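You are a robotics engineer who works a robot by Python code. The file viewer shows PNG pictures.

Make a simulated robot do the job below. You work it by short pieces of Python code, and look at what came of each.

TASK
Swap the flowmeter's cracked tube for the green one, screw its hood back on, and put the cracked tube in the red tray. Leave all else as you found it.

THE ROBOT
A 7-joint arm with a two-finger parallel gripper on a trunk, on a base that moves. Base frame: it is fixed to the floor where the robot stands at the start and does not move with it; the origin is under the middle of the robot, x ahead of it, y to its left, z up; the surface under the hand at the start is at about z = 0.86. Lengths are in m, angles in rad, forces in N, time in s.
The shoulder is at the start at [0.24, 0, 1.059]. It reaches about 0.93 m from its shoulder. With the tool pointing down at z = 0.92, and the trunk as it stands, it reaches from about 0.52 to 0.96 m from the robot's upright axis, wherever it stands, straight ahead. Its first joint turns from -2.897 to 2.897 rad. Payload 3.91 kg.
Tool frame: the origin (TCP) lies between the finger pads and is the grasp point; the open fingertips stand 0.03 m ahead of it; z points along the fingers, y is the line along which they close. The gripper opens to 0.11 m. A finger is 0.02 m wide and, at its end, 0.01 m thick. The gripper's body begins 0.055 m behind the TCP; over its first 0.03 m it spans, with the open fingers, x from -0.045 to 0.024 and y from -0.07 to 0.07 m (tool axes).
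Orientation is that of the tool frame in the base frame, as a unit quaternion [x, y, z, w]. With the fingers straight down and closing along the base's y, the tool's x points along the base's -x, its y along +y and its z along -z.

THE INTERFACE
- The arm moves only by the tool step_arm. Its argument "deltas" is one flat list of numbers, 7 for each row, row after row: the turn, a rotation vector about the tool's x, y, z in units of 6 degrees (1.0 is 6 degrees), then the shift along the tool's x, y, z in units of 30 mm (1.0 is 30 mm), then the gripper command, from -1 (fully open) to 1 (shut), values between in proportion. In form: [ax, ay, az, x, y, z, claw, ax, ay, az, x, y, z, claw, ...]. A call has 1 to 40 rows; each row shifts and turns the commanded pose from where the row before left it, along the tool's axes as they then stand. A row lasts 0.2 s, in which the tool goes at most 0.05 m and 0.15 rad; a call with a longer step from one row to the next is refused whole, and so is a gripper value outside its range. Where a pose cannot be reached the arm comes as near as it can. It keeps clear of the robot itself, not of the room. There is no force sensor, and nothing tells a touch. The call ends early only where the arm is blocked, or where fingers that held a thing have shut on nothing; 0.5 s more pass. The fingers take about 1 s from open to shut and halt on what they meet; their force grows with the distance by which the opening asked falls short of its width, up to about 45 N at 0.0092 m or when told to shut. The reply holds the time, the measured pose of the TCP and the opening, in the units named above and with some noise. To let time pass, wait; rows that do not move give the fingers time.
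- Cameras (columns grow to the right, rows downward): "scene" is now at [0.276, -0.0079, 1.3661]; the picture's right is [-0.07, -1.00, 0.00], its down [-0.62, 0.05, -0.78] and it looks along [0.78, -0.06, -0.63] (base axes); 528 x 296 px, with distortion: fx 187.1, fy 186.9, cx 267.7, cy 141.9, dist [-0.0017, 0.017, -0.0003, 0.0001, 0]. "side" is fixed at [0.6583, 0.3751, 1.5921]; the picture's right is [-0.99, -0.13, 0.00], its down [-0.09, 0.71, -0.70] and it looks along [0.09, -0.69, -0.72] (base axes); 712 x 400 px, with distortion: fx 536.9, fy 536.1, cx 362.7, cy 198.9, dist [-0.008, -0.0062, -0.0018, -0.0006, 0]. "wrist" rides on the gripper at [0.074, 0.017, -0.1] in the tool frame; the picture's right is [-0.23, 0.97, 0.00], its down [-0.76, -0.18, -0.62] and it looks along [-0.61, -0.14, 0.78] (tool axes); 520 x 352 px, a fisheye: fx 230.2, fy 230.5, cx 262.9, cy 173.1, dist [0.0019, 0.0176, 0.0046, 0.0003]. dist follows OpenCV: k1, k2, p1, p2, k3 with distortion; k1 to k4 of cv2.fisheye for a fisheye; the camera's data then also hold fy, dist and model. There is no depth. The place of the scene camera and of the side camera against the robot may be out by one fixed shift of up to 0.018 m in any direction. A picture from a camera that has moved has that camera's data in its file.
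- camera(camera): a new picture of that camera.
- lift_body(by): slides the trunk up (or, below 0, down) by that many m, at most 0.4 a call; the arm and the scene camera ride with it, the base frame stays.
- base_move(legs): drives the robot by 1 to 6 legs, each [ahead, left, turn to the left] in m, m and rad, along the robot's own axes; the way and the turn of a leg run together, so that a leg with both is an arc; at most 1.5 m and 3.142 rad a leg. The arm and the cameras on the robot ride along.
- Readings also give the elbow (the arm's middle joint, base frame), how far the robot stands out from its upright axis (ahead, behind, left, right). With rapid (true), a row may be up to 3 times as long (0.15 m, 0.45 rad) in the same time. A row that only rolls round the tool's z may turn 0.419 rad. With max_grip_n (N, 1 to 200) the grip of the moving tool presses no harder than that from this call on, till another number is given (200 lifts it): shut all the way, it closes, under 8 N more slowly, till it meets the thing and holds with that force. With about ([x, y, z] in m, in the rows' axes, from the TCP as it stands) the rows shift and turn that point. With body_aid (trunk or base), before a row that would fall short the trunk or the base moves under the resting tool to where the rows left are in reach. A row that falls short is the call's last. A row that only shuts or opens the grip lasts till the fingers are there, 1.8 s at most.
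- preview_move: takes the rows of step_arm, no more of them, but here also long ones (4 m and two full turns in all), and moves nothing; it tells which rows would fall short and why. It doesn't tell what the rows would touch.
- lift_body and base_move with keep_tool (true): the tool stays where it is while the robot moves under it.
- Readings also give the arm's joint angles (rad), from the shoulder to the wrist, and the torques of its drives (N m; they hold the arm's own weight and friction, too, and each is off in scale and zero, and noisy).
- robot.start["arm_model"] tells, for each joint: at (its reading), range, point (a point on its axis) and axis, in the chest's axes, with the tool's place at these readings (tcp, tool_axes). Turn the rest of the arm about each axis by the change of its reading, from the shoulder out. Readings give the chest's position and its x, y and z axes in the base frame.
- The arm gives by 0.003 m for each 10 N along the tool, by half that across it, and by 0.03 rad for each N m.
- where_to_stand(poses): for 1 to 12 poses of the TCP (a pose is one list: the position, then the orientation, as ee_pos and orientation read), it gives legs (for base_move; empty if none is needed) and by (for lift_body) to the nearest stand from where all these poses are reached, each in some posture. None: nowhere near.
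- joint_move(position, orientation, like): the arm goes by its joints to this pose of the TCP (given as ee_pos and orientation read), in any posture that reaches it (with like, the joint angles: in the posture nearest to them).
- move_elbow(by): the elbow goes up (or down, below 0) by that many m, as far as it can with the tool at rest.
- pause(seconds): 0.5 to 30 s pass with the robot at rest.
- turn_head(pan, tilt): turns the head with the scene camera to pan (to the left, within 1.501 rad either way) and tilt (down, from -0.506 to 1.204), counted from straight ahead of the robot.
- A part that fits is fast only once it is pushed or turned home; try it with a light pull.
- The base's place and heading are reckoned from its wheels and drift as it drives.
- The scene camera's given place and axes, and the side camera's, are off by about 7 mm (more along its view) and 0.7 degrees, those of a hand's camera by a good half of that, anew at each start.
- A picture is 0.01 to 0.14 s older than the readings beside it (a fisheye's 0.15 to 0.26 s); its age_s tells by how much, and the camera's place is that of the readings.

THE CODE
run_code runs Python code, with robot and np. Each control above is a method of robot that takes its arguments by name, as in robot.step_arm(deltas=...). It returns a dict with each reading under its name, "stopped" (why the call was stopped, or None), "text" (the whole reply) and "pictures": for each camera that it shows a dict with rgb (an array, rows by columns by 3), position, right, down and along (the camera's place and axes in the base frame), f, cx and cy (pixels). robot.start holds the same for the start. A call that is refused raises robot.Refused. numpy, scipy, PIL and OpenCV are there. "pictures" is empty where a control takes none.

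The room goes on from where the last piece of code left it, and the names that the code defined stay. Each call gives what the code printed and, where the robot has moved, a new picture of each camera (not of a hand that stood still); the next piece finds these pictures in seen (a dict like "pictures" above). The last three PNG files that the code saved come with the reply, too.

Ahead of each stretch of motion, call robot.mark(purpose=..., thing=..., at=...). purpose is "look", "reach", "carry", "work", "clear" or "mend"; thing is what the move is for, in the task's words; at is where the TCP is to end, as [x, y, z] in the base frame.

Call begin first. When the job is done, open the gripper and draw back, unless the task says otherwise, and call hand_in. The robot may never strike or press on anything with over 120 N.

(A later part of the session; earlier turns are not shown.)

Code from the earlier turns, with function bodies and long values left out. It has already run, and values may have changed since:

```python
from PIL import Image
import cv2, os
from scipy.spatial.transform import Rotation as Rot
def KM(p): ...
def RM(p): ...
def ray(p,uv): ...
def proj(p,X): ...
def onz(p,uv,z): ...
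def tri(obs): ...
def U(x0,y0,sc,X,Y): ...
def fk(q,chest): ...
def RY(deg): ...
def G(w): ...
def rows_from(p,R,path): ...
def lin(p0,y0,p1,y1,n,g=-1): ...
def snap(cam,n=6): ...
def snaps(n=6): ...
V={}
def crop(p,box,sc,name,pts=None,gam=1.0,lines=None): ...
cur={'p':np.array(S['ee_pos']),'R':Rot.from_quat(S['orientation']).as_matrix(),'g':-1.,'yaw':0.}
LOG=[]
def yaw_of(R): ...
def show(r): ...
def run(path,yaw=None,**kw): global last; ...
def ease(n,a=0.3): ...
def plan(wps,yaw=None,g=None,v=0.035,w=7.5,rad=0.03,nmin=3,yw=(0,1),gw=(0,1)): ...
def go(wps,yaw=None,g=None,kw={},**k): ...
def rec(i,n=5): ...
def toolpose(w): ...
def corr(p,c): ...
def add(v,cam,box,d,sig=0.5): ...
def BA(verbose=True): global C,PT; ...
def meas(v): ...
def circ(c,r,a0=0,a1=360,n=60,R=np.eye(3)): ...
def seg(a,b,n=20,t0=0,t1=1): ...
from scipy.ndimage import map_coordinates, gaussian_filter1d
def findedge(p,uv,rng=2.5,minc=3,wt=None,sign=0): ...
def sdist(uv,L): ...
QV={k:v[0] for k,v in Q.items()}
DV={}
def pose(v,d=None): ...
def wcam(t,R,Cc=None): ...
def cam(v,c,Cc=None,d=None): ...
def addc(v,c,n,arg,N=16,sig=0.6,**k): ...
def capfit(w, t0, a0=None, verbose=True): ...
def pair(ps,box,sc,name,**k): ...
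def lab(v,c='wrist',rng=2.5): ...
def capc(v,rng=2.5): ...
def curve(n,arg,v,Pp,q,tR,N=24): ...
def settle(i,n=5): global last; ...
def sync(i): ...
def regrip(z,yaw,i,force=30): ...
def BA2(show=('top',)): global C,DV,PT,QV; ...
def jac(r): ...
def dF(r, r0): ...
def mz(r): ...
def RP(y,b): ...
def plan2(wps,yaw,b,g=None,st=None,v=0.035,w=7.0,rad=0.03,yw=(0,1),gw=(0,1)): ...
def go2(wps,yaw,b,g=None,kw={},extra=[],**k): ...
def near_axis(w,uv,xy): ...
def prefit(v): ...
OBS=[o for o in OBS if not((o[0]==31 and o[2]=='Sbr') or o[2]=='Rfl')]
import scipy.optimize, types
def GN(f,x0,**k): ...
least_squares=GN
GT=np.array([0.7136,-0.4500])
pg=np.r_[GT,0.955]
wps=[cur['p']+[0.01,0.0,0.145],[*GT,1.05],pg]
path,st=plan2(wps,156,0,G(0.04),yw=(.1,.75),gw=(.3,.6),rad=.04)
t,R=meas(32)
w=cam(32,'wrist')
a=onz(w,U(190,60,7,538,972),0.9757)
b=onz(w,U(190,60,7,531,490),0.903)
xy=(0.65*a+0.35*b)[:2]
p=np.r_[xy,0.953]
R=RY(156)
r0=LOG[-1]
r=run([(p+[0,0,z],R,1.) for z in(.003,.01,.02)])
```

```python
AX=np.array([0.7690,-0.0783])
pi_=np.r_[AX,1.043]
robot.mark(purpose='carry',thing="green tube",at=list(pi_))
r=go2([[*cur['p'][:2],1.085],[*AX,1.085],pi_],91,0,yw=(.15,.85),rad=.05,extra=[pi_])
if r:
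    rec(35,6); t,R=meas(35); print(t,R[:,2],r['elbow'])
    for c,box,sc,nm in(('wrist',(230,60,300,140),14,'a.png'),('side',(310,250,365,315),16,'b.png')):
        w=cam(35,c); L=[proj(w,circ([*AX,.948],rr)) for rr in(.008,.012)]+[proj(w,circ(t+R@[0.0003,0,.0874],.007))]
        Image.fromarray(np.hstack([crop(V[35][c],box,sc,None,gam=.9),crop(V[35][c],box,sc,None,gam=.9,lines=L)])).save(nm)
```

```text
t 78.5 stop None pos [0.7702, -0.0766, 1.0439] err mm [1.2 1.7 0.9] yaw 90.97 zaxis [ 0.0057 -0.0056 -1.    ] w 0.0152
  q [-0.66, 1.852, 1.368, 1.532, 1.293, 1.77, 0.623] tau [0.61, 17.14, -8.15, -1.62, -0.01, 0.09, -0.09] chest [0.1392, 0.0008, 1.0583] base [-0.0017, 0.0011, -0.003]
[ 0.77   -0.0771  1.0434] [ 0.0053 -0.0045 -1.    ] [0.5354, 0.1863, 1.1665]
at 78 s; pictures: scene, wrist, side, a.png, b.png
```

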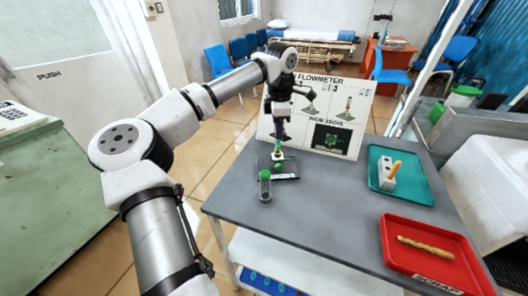

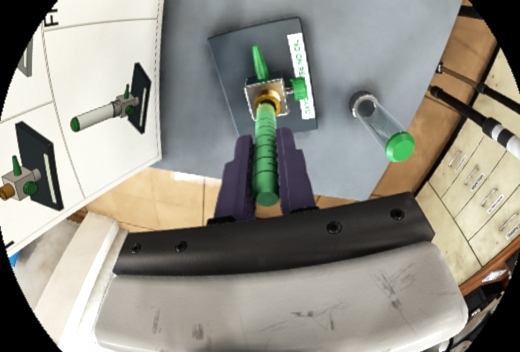

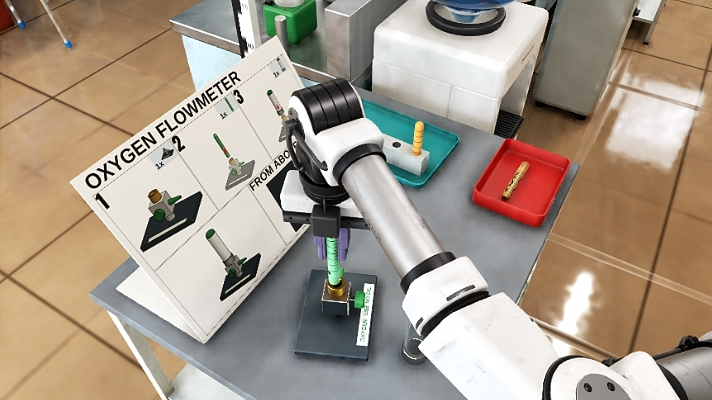

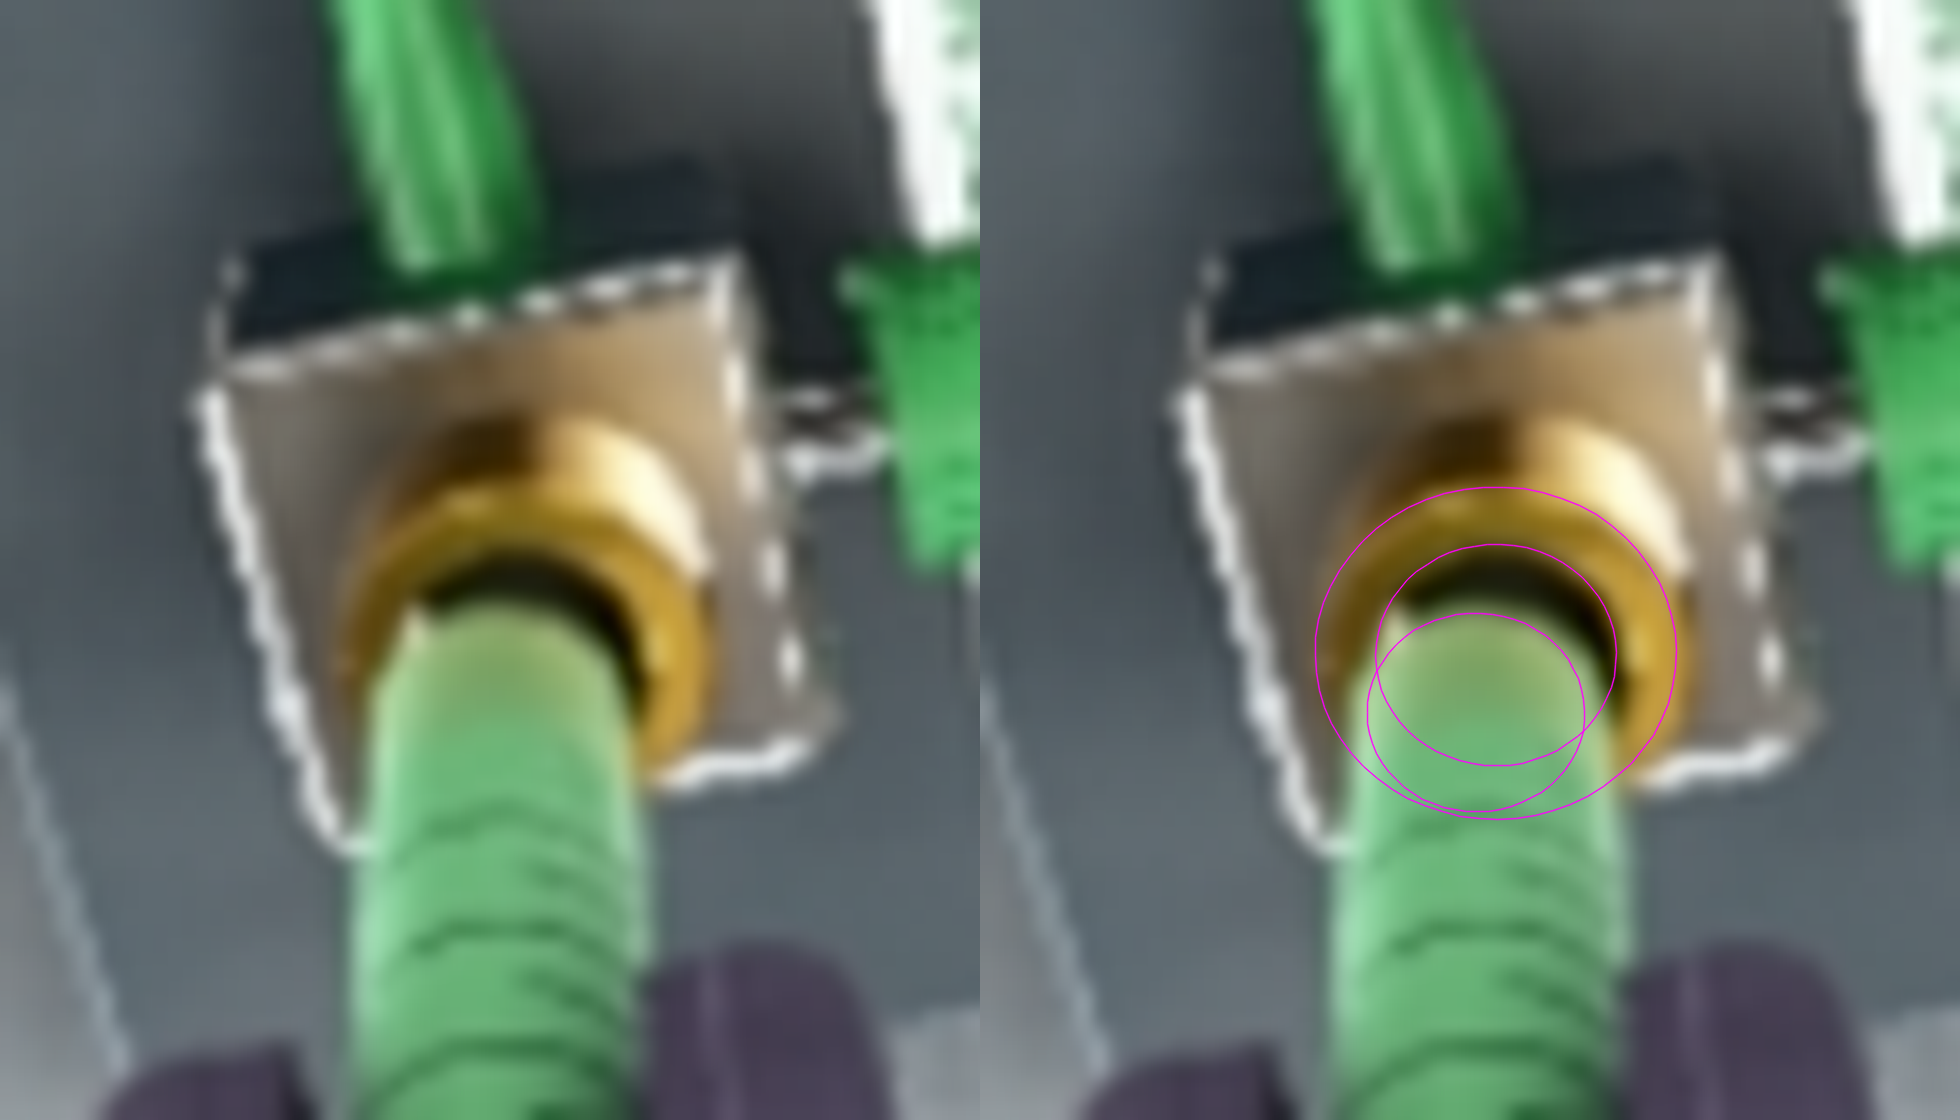

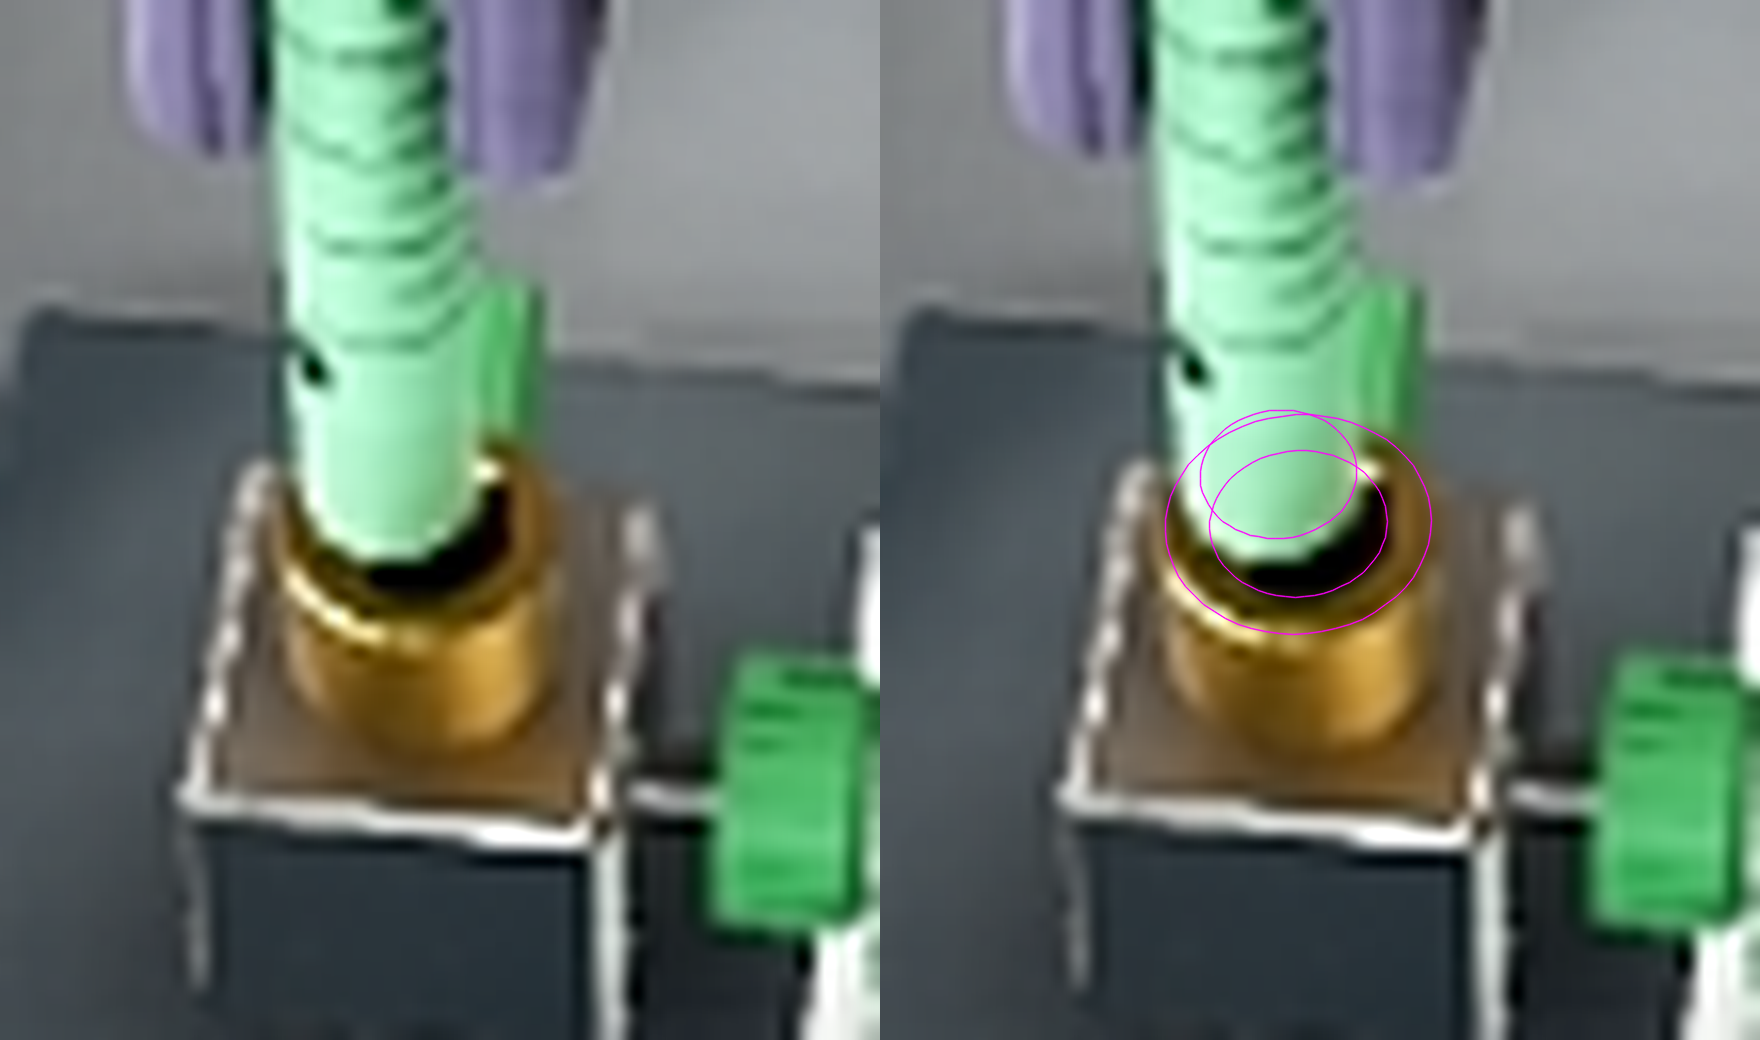

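```python
def fitcirc(v,x0,r0,arcs,rs=.0003,name=None,zs=1):
    x=np.r_[x0,r0]
    for rng in(2.5,1.5):
        E=[findedge(cam(v,c),proj(cam(v,c),circ(x[:3],x[3],a0,a1,20)),rng=rng,**k) for c,a0,a1,k in arcs]
        s=least_squares(lambda y:np.r_[np.concatenate([sdist(e,proj(cam(v,c),circ(y[:3],y[3],a0-20,a1+20,50))) for e,(c,a0,a1,k) in zip(E,arcs)])/.4,(y[3]-r0)/rs,(y[2]-x0[2])/zs],x,loss='soft_l1',x_scale=.001); x=s.x
    print(x.round(5),'rms',np.sqrt(np.mean(s.fun**2)).round(2)); return x,E
t,R=meas(35)
xt,Et=fitcirc(35,t+R@[0.0003,0,.0884],.0073,[('wrist',200,305,dict(wt=[0,1,0])),('side',20,165,dict(wt=[0,.5,1]))])
xb,Eb=fitcirc(35,np.r_[AX,.948],.008,[('wrist',175,305,dict(wt=[1,0,-1])),('side',70,190,dict(wt=[1,0,-1]))])
print('bore - tube',(xb-xt)*1e3,'tube end in tool',R.T@(xt[:3]-t))
Image.fromarray(np.hstack([crop(V[35]['wrist'],(245,80,290,125),16,None,pts=np.vstack([Et[0],Eb[0]])),crop(V[35]['side'],(315,260,360,305),16,None,pts=np.vstack([Et[1],Eb[1]]))])).save('a.png')
crop(V[35]['scene'],(262,120,297,175),18,'b.png');
```

```text
[ 0.7708 -0.077   0.9553  0.0081] rms 0.72
[ 0.7689 -0.0778  0.9474  0.0079] rms 0.37
bore - tube [-1.8429 -0.7385 -7.9019 -0.1539] tube end in tool [-0.0004 -0.0003  0.0881]
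at 78 s; pictures: a.png, b.png
```

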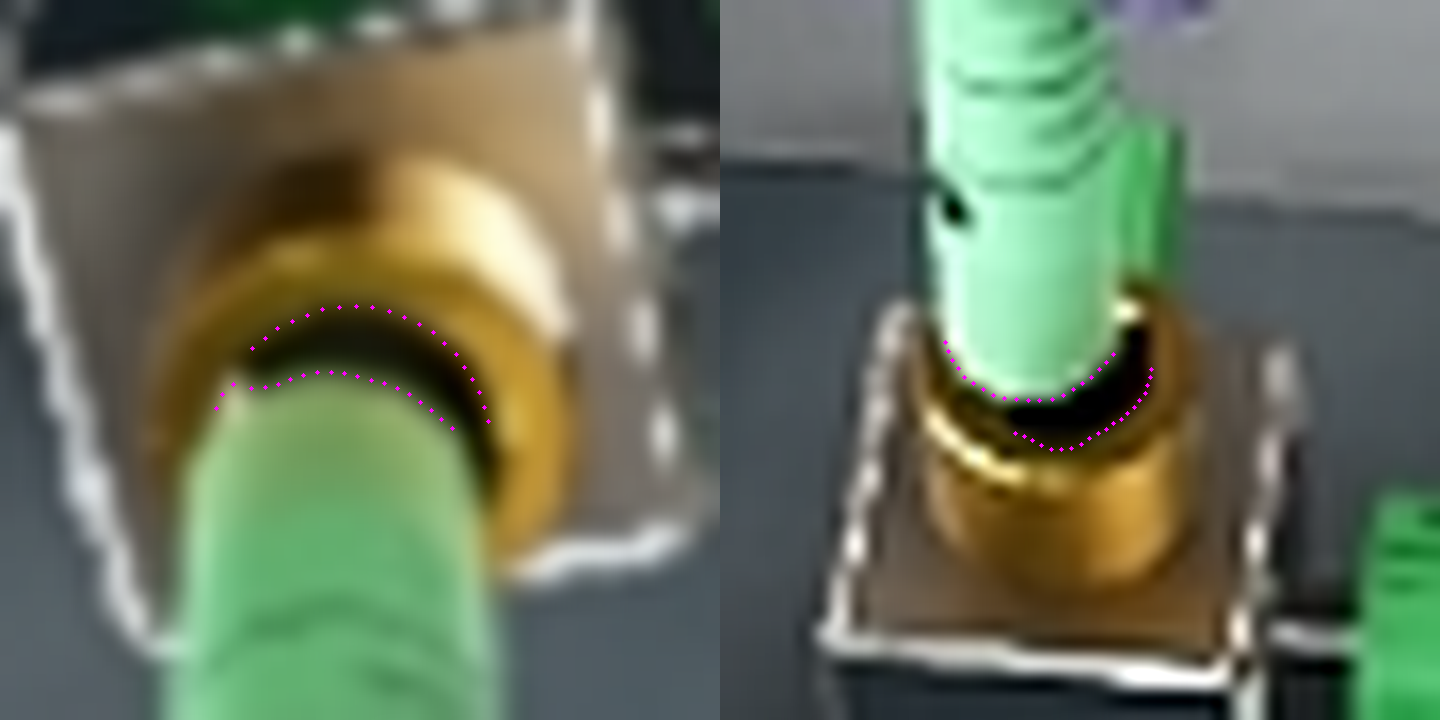

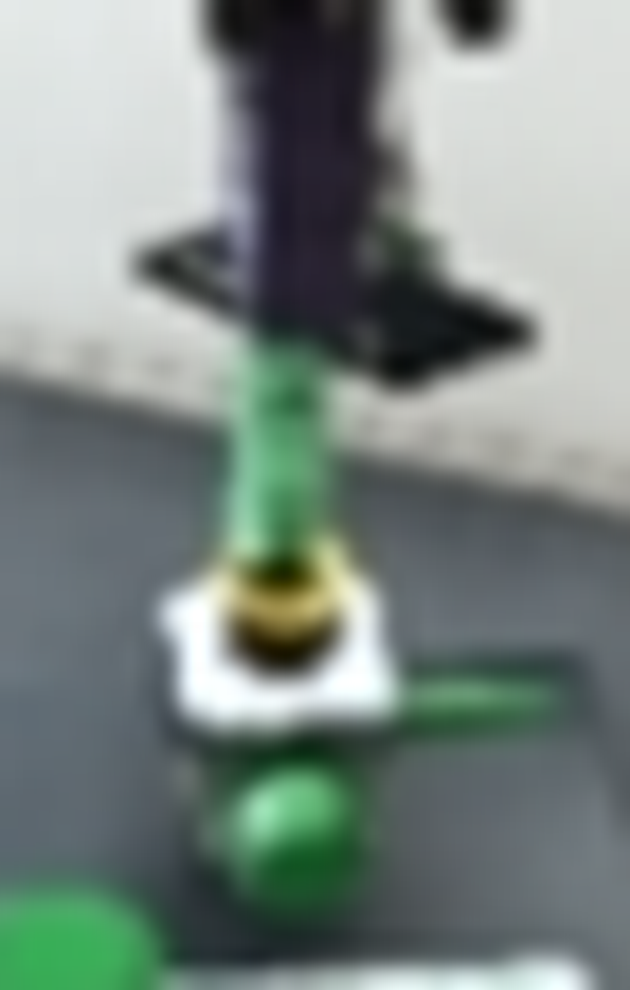

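```python
sync(35); te=R.T@(xt[:3]-t)
R2=Rot.from_rotvec([0,0.005,0]).as_matrix()@R
p=np.r_[xb[:2],xb[2]+0.002]-R2@te
robot.mark(purpose='carry',thing="green tube",at=[*AX,1.018])
r=run([(p+[0,0,.002],R2,1.),(p,R2,1.),(p,R2,1.)])
rec(36,6); t,R=meas(36); print(t,R[:,2],'end by readings',t+R@te)
def tubeoff(v):
    t,R=meas(v)
    # refine the pose on the label and body, from the wrist picture
    a=np.asarray(V[35]['wrist']['rgb'],np.float32).mean(2); b=np.asarray(V[v]['wrist']['rgb'],np.float32).mean(2)
    g=[]
    for x in np.linspace(.716,.737,14):
        for y in np.linspace(-.14,-.02,70):
            if not -.1<y<-.04: g.append([x,y,QV['zp']])
    for x in np.linspace(.746,.792,40):
        for y in np.linspace(-.100,-.062,40):
            if y<-.094 or abs(x-.769)>.016: g.append([x,y,QV['zb']])
    g=np.array(g); a=cv2.GaussianBlur(a,(0,0),.8); b=cv2.GaussianBlur(b,(0,0),.8)
    sm=lambda im,uv: map_coordinates(im,[uv[:,1],uv[:,0]],order=1).astype(float)
    A=sm(a,proj(cam(35,'wrist'),g)); nz=lambda u:(u-u.mean())/u.std()
    f=lambda d:np.r_[(nz(sm(b.astype(float),proj(cam(v,'wrist',d=d),g)))-nz(A))/.3,d/np.array([.0005]*3+[.0015]*3)]
    s=scipy.optimize.least_squares(lambda d:f(d*1e-3),np.zeros(6)+1e-3,diff_step=None); DV[v]=s.x*1e-3
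    t,R=pose(v); e=xb[:3]-(t+R@te); print('dv',s.x.round(2),'bore - tube mm',(e*1e3).round(2)); return e
e=tubeoff(36)
Image.fromarray(np.hstack([crop(V[36]['wrist'],(245,80,290,125),16,None),crop(V[36]['side'],(315,260,360,305),16,None)])).save('a.png')
```

```text
t 79.1 stop None pos [0.7693, -0.0794, 1.0387] err mm [ 0.7 -1.6  1.2] yaw 91.05 zaxis [-0.0042 -0.0043 -1.    ] w 0.0152
  q [-0.66, 1.845, 1.375, 1.538, 1.292, 1.768, 0.62] tau [0.35, 16.09, -7.91, -1.24, 0.07, -0.02, -0.21] chest [0.1393, 0.0008, 1.0583] base [-0.0017, 0.0011, -0.003]
[ 0.7686 -0.0787  1.0385] [-0.0041 -0.0038 -1.    ] end by readings [ 0.7686 -0.0786  0.9504]
dv [-0.31  1.23  1.51 -0.99 -0.43  0.35] bore - tube mm [ 0.62 -0.32 -4.49]
at 79 s; pictures: scene, wrist, side, a.png
```

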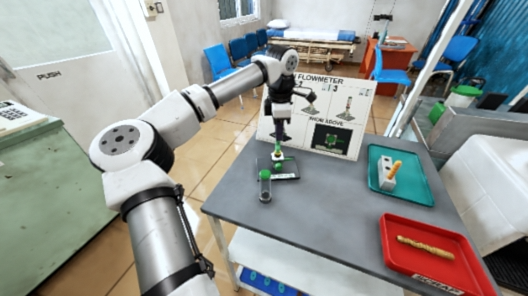

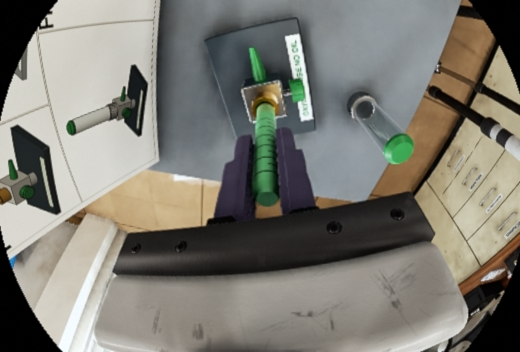

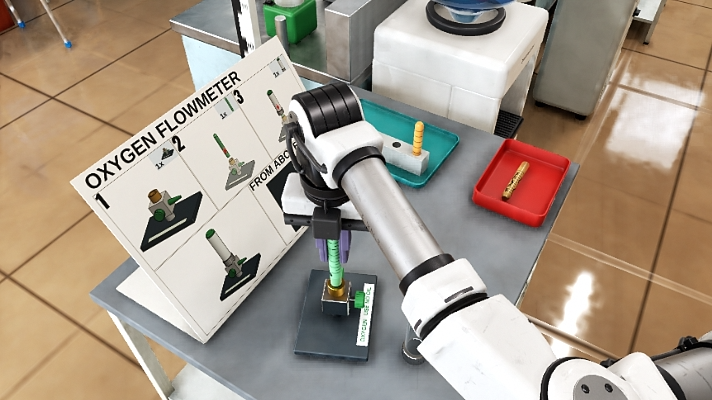

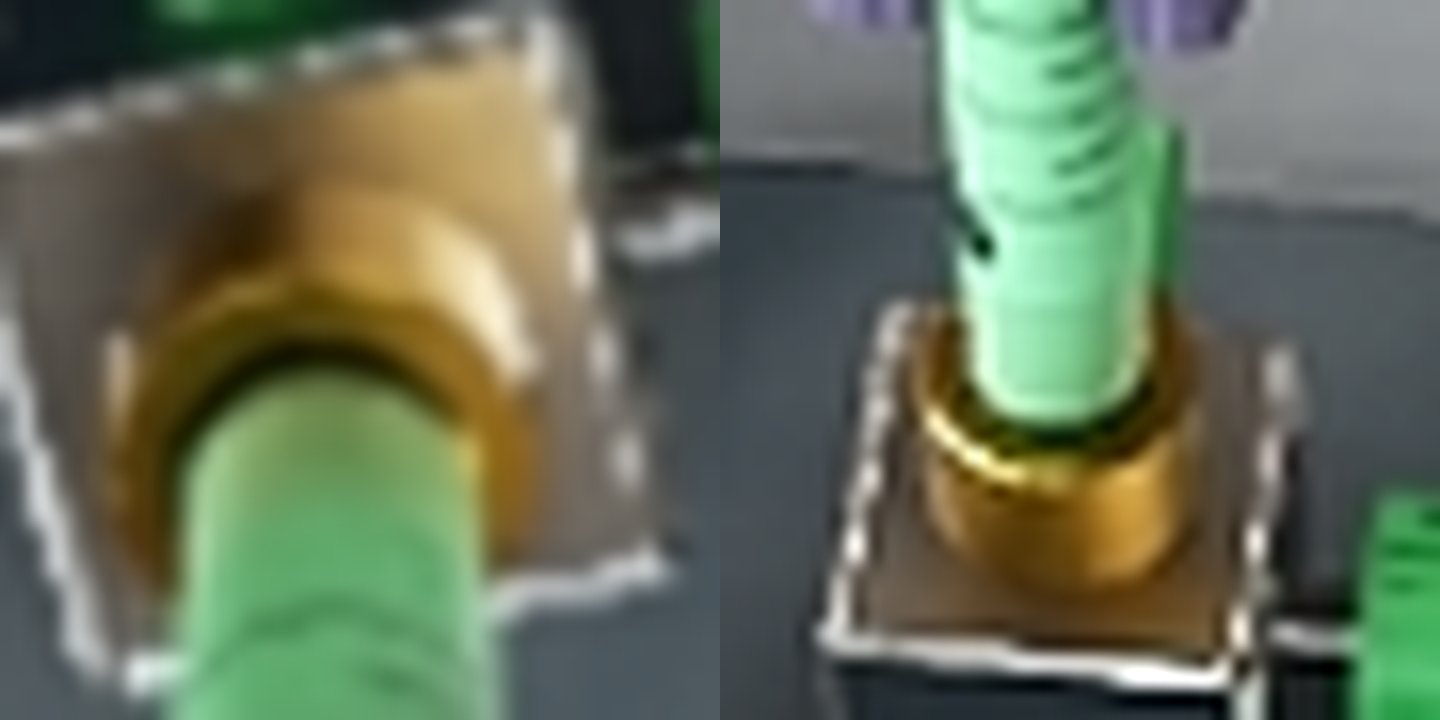

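```python
r0=dict(LOG[-1]); r0['joint torques']=np.mean([LOG[-1]['joint torques'],LOG[-2]['joint torques']],0)
p=cur['p']+[0.0005,0.0001,0]; Rc=cur['R']
r=run([(p-[0,0,z],Rc,1.) for z in(.001,.003,.005,.008)]); f=dF(r,r0); print(mz(r),f)
if f[2]>-5:
    r=run([(p-[0,0,z],Rc,1.) for z in(.012,.016,.019)]); f=dF(r,r0); print(mz(r),f)
rec(37,5)
Image.fromarray(np.hstack([crop(V[37]['wrist'],(235,70,300,215),7,None),crop(V[35]['wrist'],(235,70,300,215),7,None),crop(V[37]['side'],(305,190,370,335),7,None)])).save('a.png')
```

```text
t 80.4 stop None pos [0.7684, -0.0792, 1.0299] err mm [-0.7 -1.5  0.4] yaw 91.05 zaxis [-0.0042 -0.0043 -1.    ] w 0.0152
  q [-0.663, 1.834, 1.384, 1.55, 1.302, 1.756, 0.616] tau [0.48, 16.37, -7.85, -1.31, 0.12, -0.02, -0.15] chest [0.1393, 0.0008, 1.0583] base [-0.0017, 0.0011, -0.003]
[ 0.7685 -0.0785  1.0294] [-0.03 -0.04 -0.72  0.01 -0.1  -0.  ]
t 81.2 stop None pos [0.7687, -0.0793, 1.0198] err mm [-0.4 -1.6  1.3] yaw 91.05 zaxis [-0.0042 -0.0043 -1.    ] w 0.0152
  q [-0.668, 1.82, 1.395, 1.564, 1.312, 1.74, 0.611] tau [0.46, 15.14, -6.54, -0.87, 0.1, 0.32, -0.17] chest [0.1392, 0.0008, 1.0583] base [-0.0017, 0.0011, -0.003]
[ 0.7686 -0.0785  1.0191] [-0.97  0.3  -3.77  0.18 -0.07  0.02]
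at 81 s; pictures: scene, wrist, side, a.png
```

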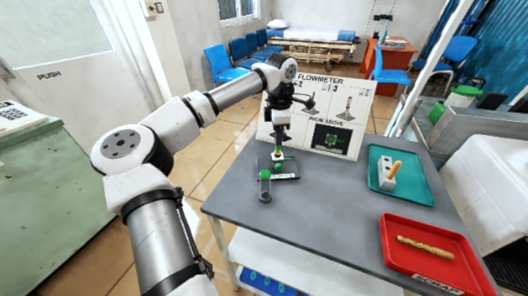

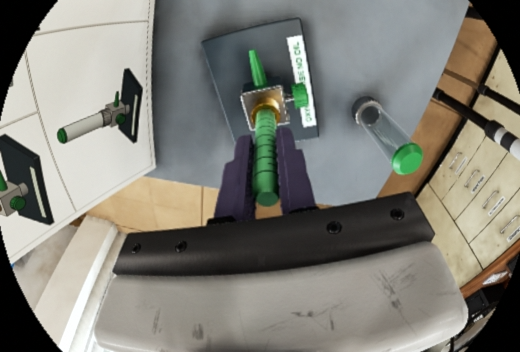

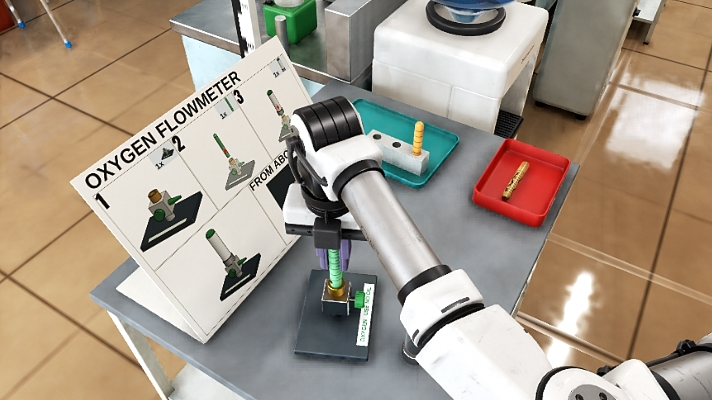

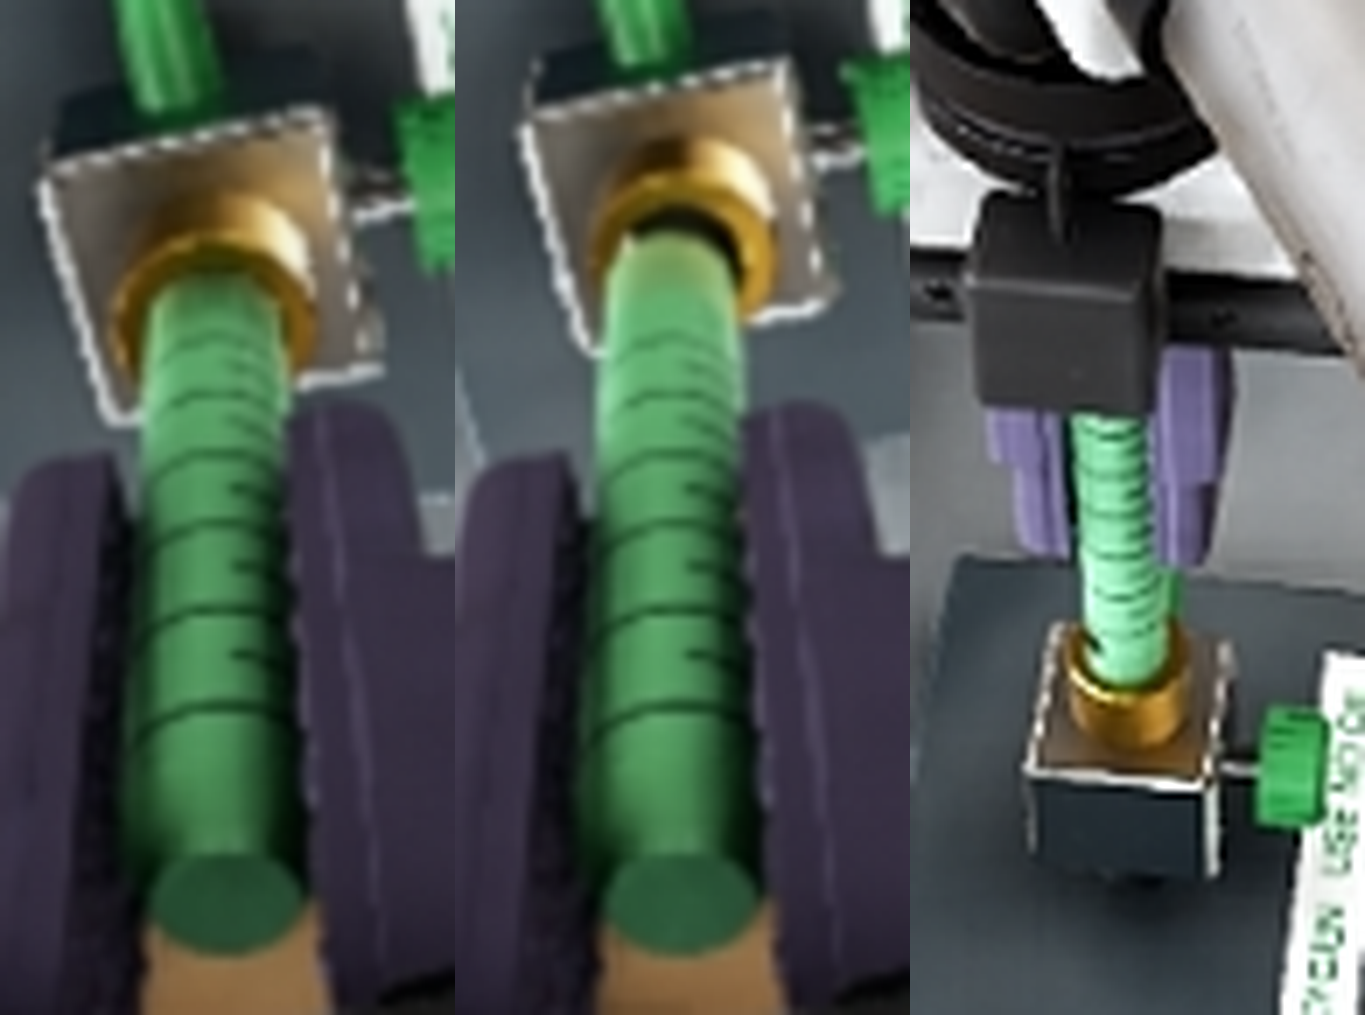

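```python
robot.mark(purpose='work',thing="green tube",at=[*AX,1.0175])
for z in(.022,.025):
    r=run([(p-[0,0,z],Rc,1.)]); f=dF(r,r0); print('   ',mz(r),f)
rec(38,5)
Image.fromarray(np.hstack([crop(V[38]['wrist'],(235,70,300,215),7,None),crop(V[38]['side'],(305,190,370,335),7,None),crop(V[24]['side'],(305,190,370,335),7,None)])).save('a.png')
```

```text
t 81.6 stop None pos [0.7684, -0.079, 1.0198] err mm [-0.7 -1.3  4.3] yaw 90.97 zaxis [ 0.     -0.0057 -1.    ] w 0.0152
  q [-0.67, 1.819, 1.395, 1.567, 1.314, 1.737, 0.611] tau [-0.54, 13.24, -4.81, -0.37, 0.25, 0.55, -0.17] chest [0.1388, 0.0007, 1.0585] base [-0.0017, 0.0011, -0.003]
    [ 0.7683 -0.0783  1.0189] [-2.47  2.18 -8.52  0.05 -0.35  0.02]
t 82.0 stop None pos [0.7682, -0.0791, 1.0197] err mm [-0.9 -1.4  7.2] yaw 90.97 zaxis [ 0.0015 -0.0071 -1.    ] w 0.0152
  q [-0.67, 1.819, 1.395, 1.569, 1.316, 1.737, 0.611] tau [-1.04, 11.7, -3.04, -0.08, 0.14, 0.63, -0.09] chest [0.1394, 0.0004, 1.0588] base [-0.0017, 0.0011, -0.003]
    [ 0.7684 -0.0785  1.0189] [ -2.82   3.16 -12.93  -0.12  -0.3   -0.06]
at 82 s; pictures: scene, wrist, side, a.png
```

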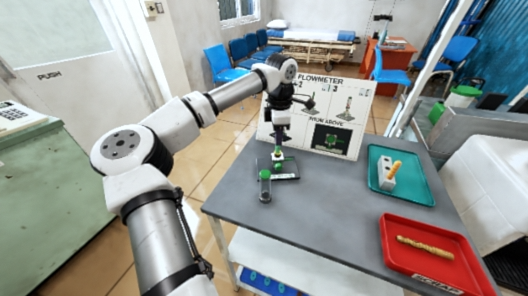

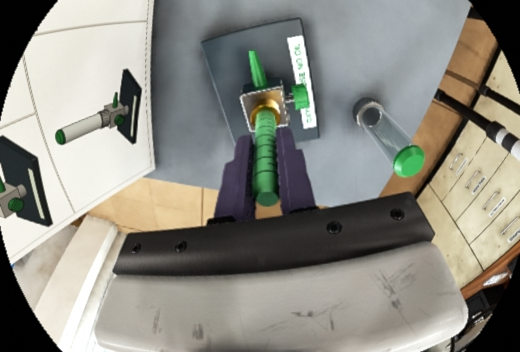

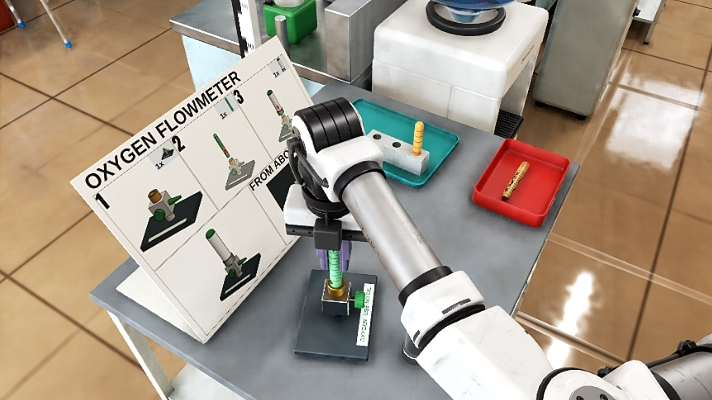

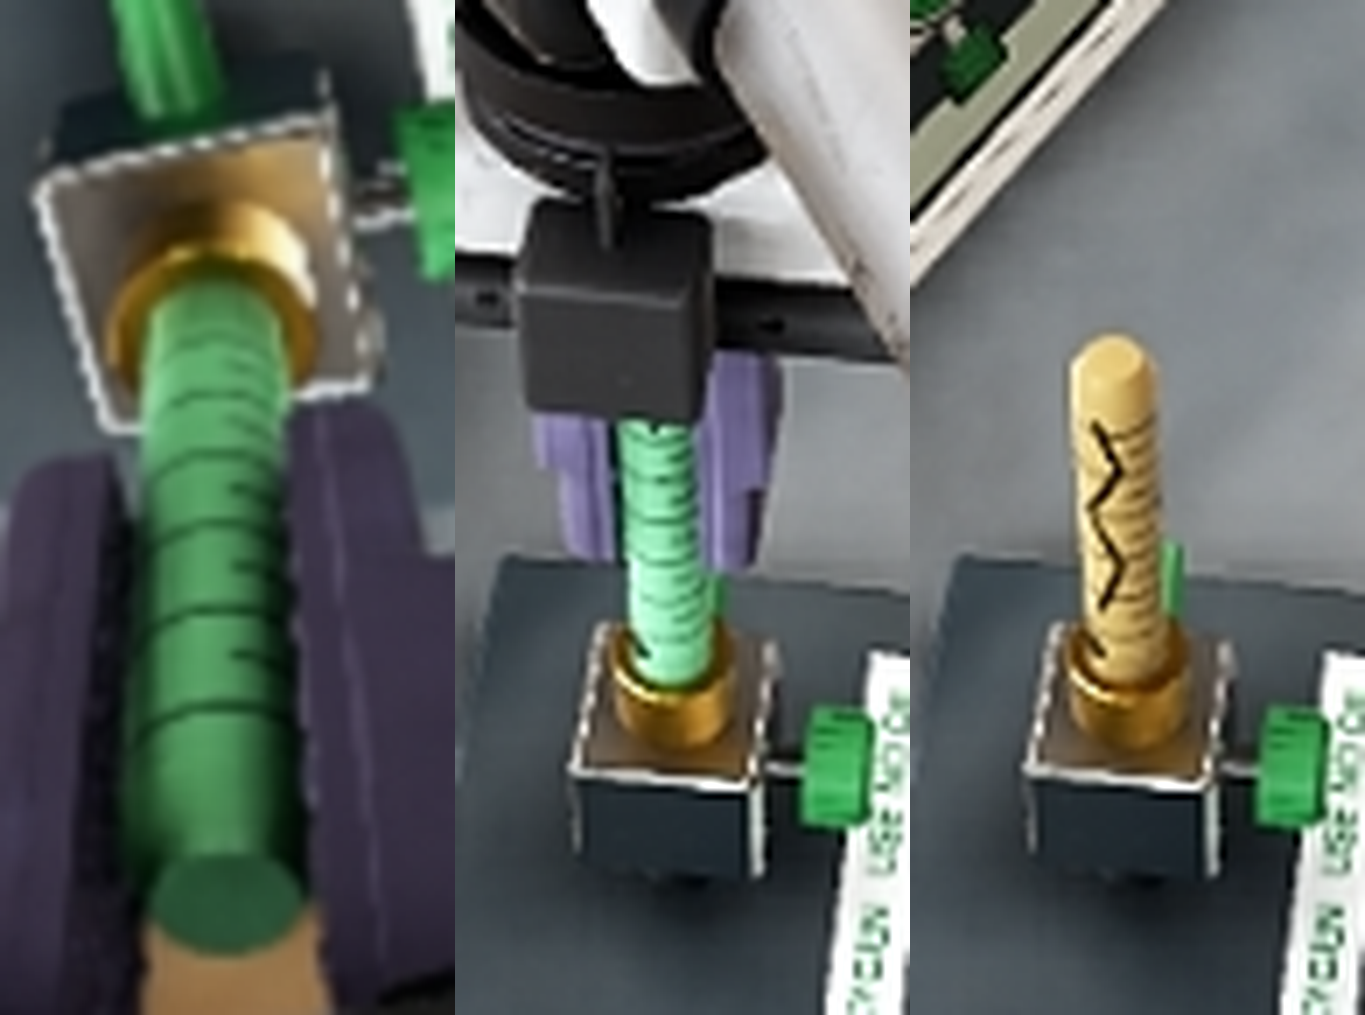

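```python
print('old top',near_axis(cam(26,'wrist'),U(170,0,6,632,1167),AX))
for z in(1.0185,1.0200):
    r=run([(np.r_[p[:2],z],Rc,1.)]*2); f=dF(r,r0); print('   ',mz(r),f)
rec(39,5)
Image.fromarray(np.hstack([crop(V[39]['wrist'],(235,70,300,215),7,None),crop(V[39]['side'],(305,190,370,335),7,None),crop(V[38]['side'],(305,190,370,335),7,None)])).save('a.png')
```

```text
old top [ 0.769  -0.0784  1.0407]
t 82.6 stop None pos [0.7688, -0.0793, 1.0199] err mm [-0.3 -1.6  1.4] yaw 90.97 zaxis [-0.0056 -0.0029 -1.    ] w 0.0152
  q [-0.665, 1.82, 1.396, 1.562, 1.312, 1.742, 0.613] tau [0.21, 17.13, -7.83, -1.01, 0.2, 0.25, -0.2] chest [0.1399, 0.0004, 1.0583] base [-0.0017, 0.0011, -0.003]
    [ 0.769 -0.079  1.019] [-1.51  0.5  -0.21  0.18 -0.3   0.05]
t 83.1 stop None pos [0.7698, -0.0791, 1.0194] err mm [ 0.7 -1.4 -0.6] yaw 90.97 zaxis [-0.0042 -0.0071 -1.    ] w 0.0152
  q [-0.668, 1.82, 1.393, 1.562, 1.311, 1.742, 0.613] tau [-0.26, 16.37, -8.23, -1.86, 0.25, 0.39, -0.13] chest [0.1406, 0.0013, 1.0594] base [-0.0017, 0.0011, -0.003]
    [ 0.7699 -0.078   1.0199] [ 0.22  1.65  0.92  0.04  0.07 -0.02]
at 83 s; pictures: scene, wrist, side, a.png
```

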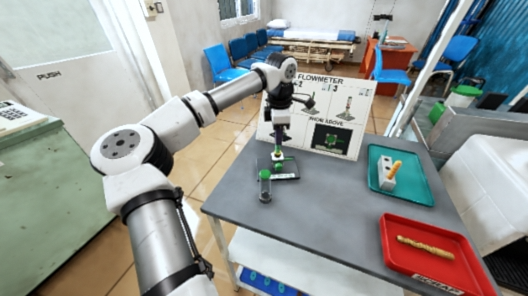

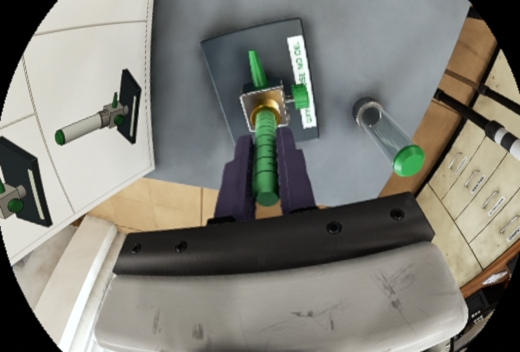

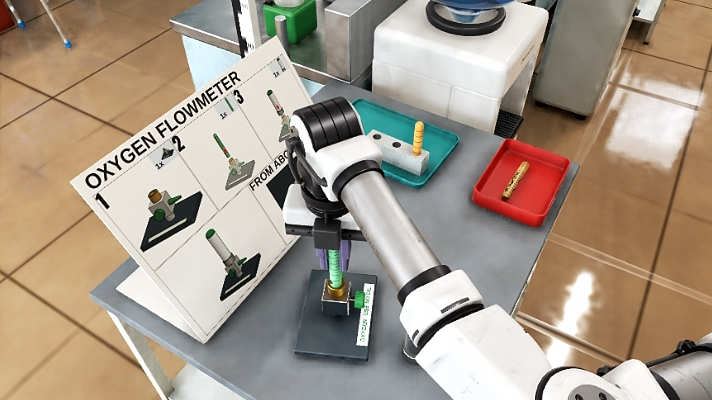

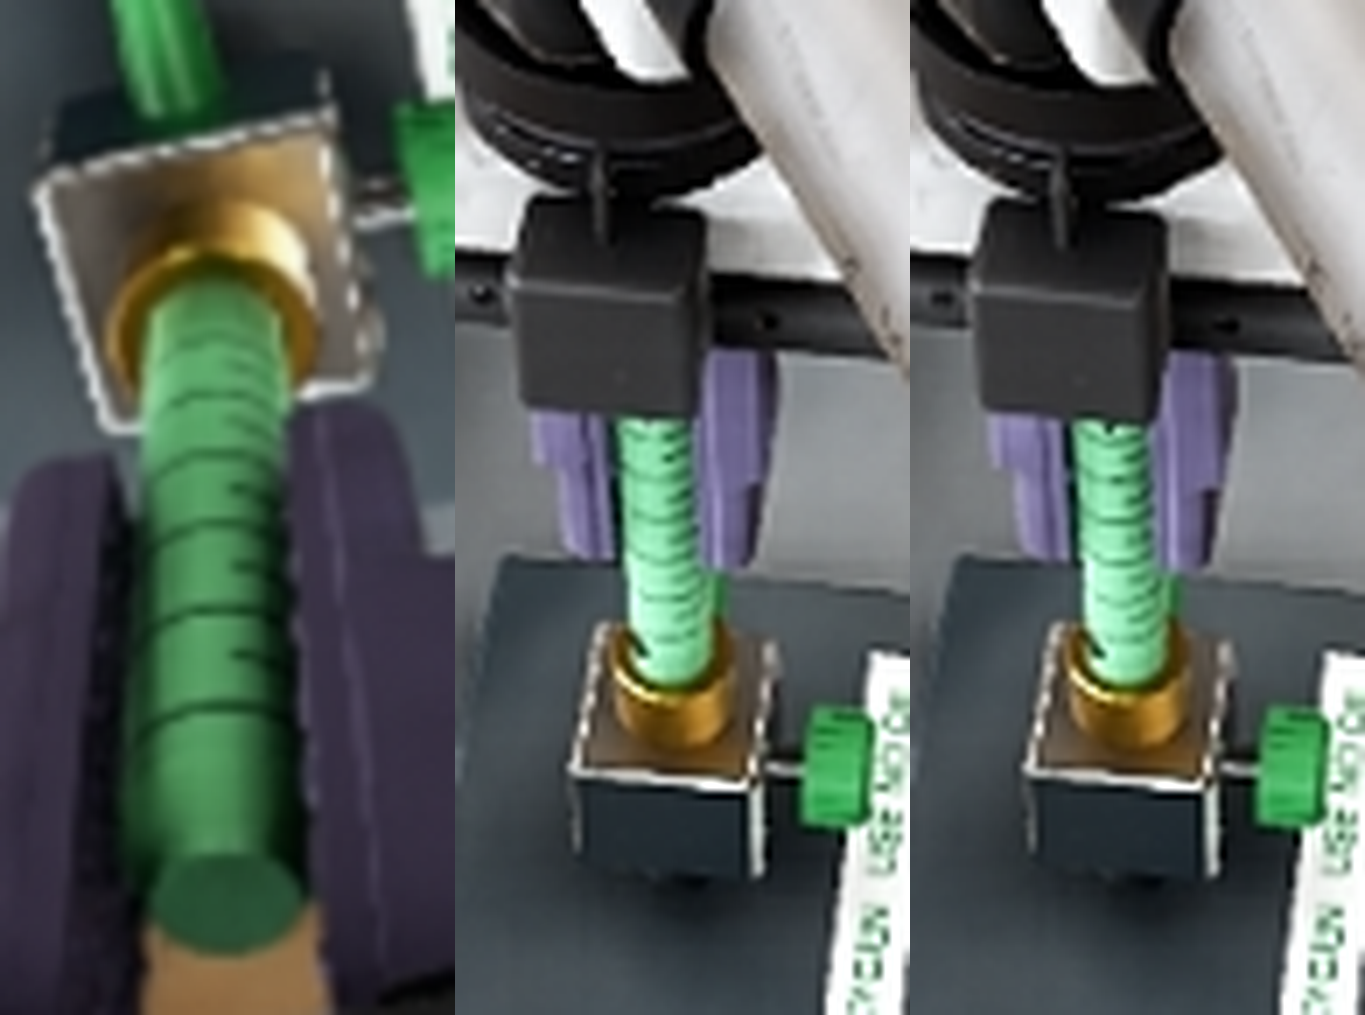

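```python
r=run([(np.r_[p[:2],1.0210],Rc,1.)]*2); f=dF(r,r0); print('   ',mz(r),f)
rec(40,6); print(meas(38)[0],meas(39)[0],meas(40)[0])
def shift(a,b,box):
    A=np.asarray(a['rgb'],np.float32).mean(2); B=np.asarray(b['rgb'],np.float32).mean(2)
    A=cv2.GaussianBlur(A,(0,0),.7).astype(float); B=cv2.GaussianBlur(B,(0,0),.7).astype(float)
    yy,xx=np.mgrid[box[1]:box[3],box[0]:box[2]]; nz=lambda u:((u-u.mean())/u.std()).ravel()
    return scipy.optimize.least_squares(lambda d:nz(map_coordinates(B,[yy+d[1],xx+d[0]],order=3))-nz(A[yy,xx]),[.01,.01]).x.round(2)
for v in(37,39,40): print(v,'side tube',shift(V[38]['side'],V[v]['side'],(329,255,339,285)),'wrist body',shift(V[38]['wrist'],V[v]['wrist'],(238,80,290,108)),'wrist tube',shift(V[38]['wrist'],V[v]['wrist'],(255,140,278,208)))
Image.fromarray(np.hstack([crop(V[40]['wrist'],(235,70,300,215),7,None),crop(V[40]['side'],(305,190,370,335),7,None),crop(V[38]['side'],(305,190,370,335),7,None)])).save('a.png')
```

```text
t 83.6 stop None pos [0.7685, -0.079, 1.0204] err mm [-0.6 -1.3 -0.6] yaw 90.97 zaxis [-0.0014 -0.0043 -1.    ] w 0.0152
  q [-0.667, 1.822, 1.393, 1.562, 1.311, 1.744, 0.613] tau [0.16, 17.24, -7.75, -1.75, 0.2, 0.29, -0.15] chest [0.1405, 0.0014, 1.0595] base [-0.0017, 0.0011, -0.003]
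    [ 0.7691 -0.078   1.0208] [0.62 0.66 0.48 0.19 0.13 0.  ]
[ 0.7685 -0.0783  1.0191] [ 0.7695 -0.078   1.0198] [ 0.769  -0.0783  1.0212]
37 side tube [-0.16 -0.65] wrist body [ 0.16 -1.05] wrist tube [-0.03  0.01]
39 side tube [-0.12 -0.23] wrist body [-0.08 -0.1 ] wrist tube [-0.01  0.07]
40 side tube [-0.2  -0.75] wrist body [-0.04 -0.3 ] wrist tube [-0.01 -0.01]
at 84 s; pictures: scene, wrist, side, a.png
```

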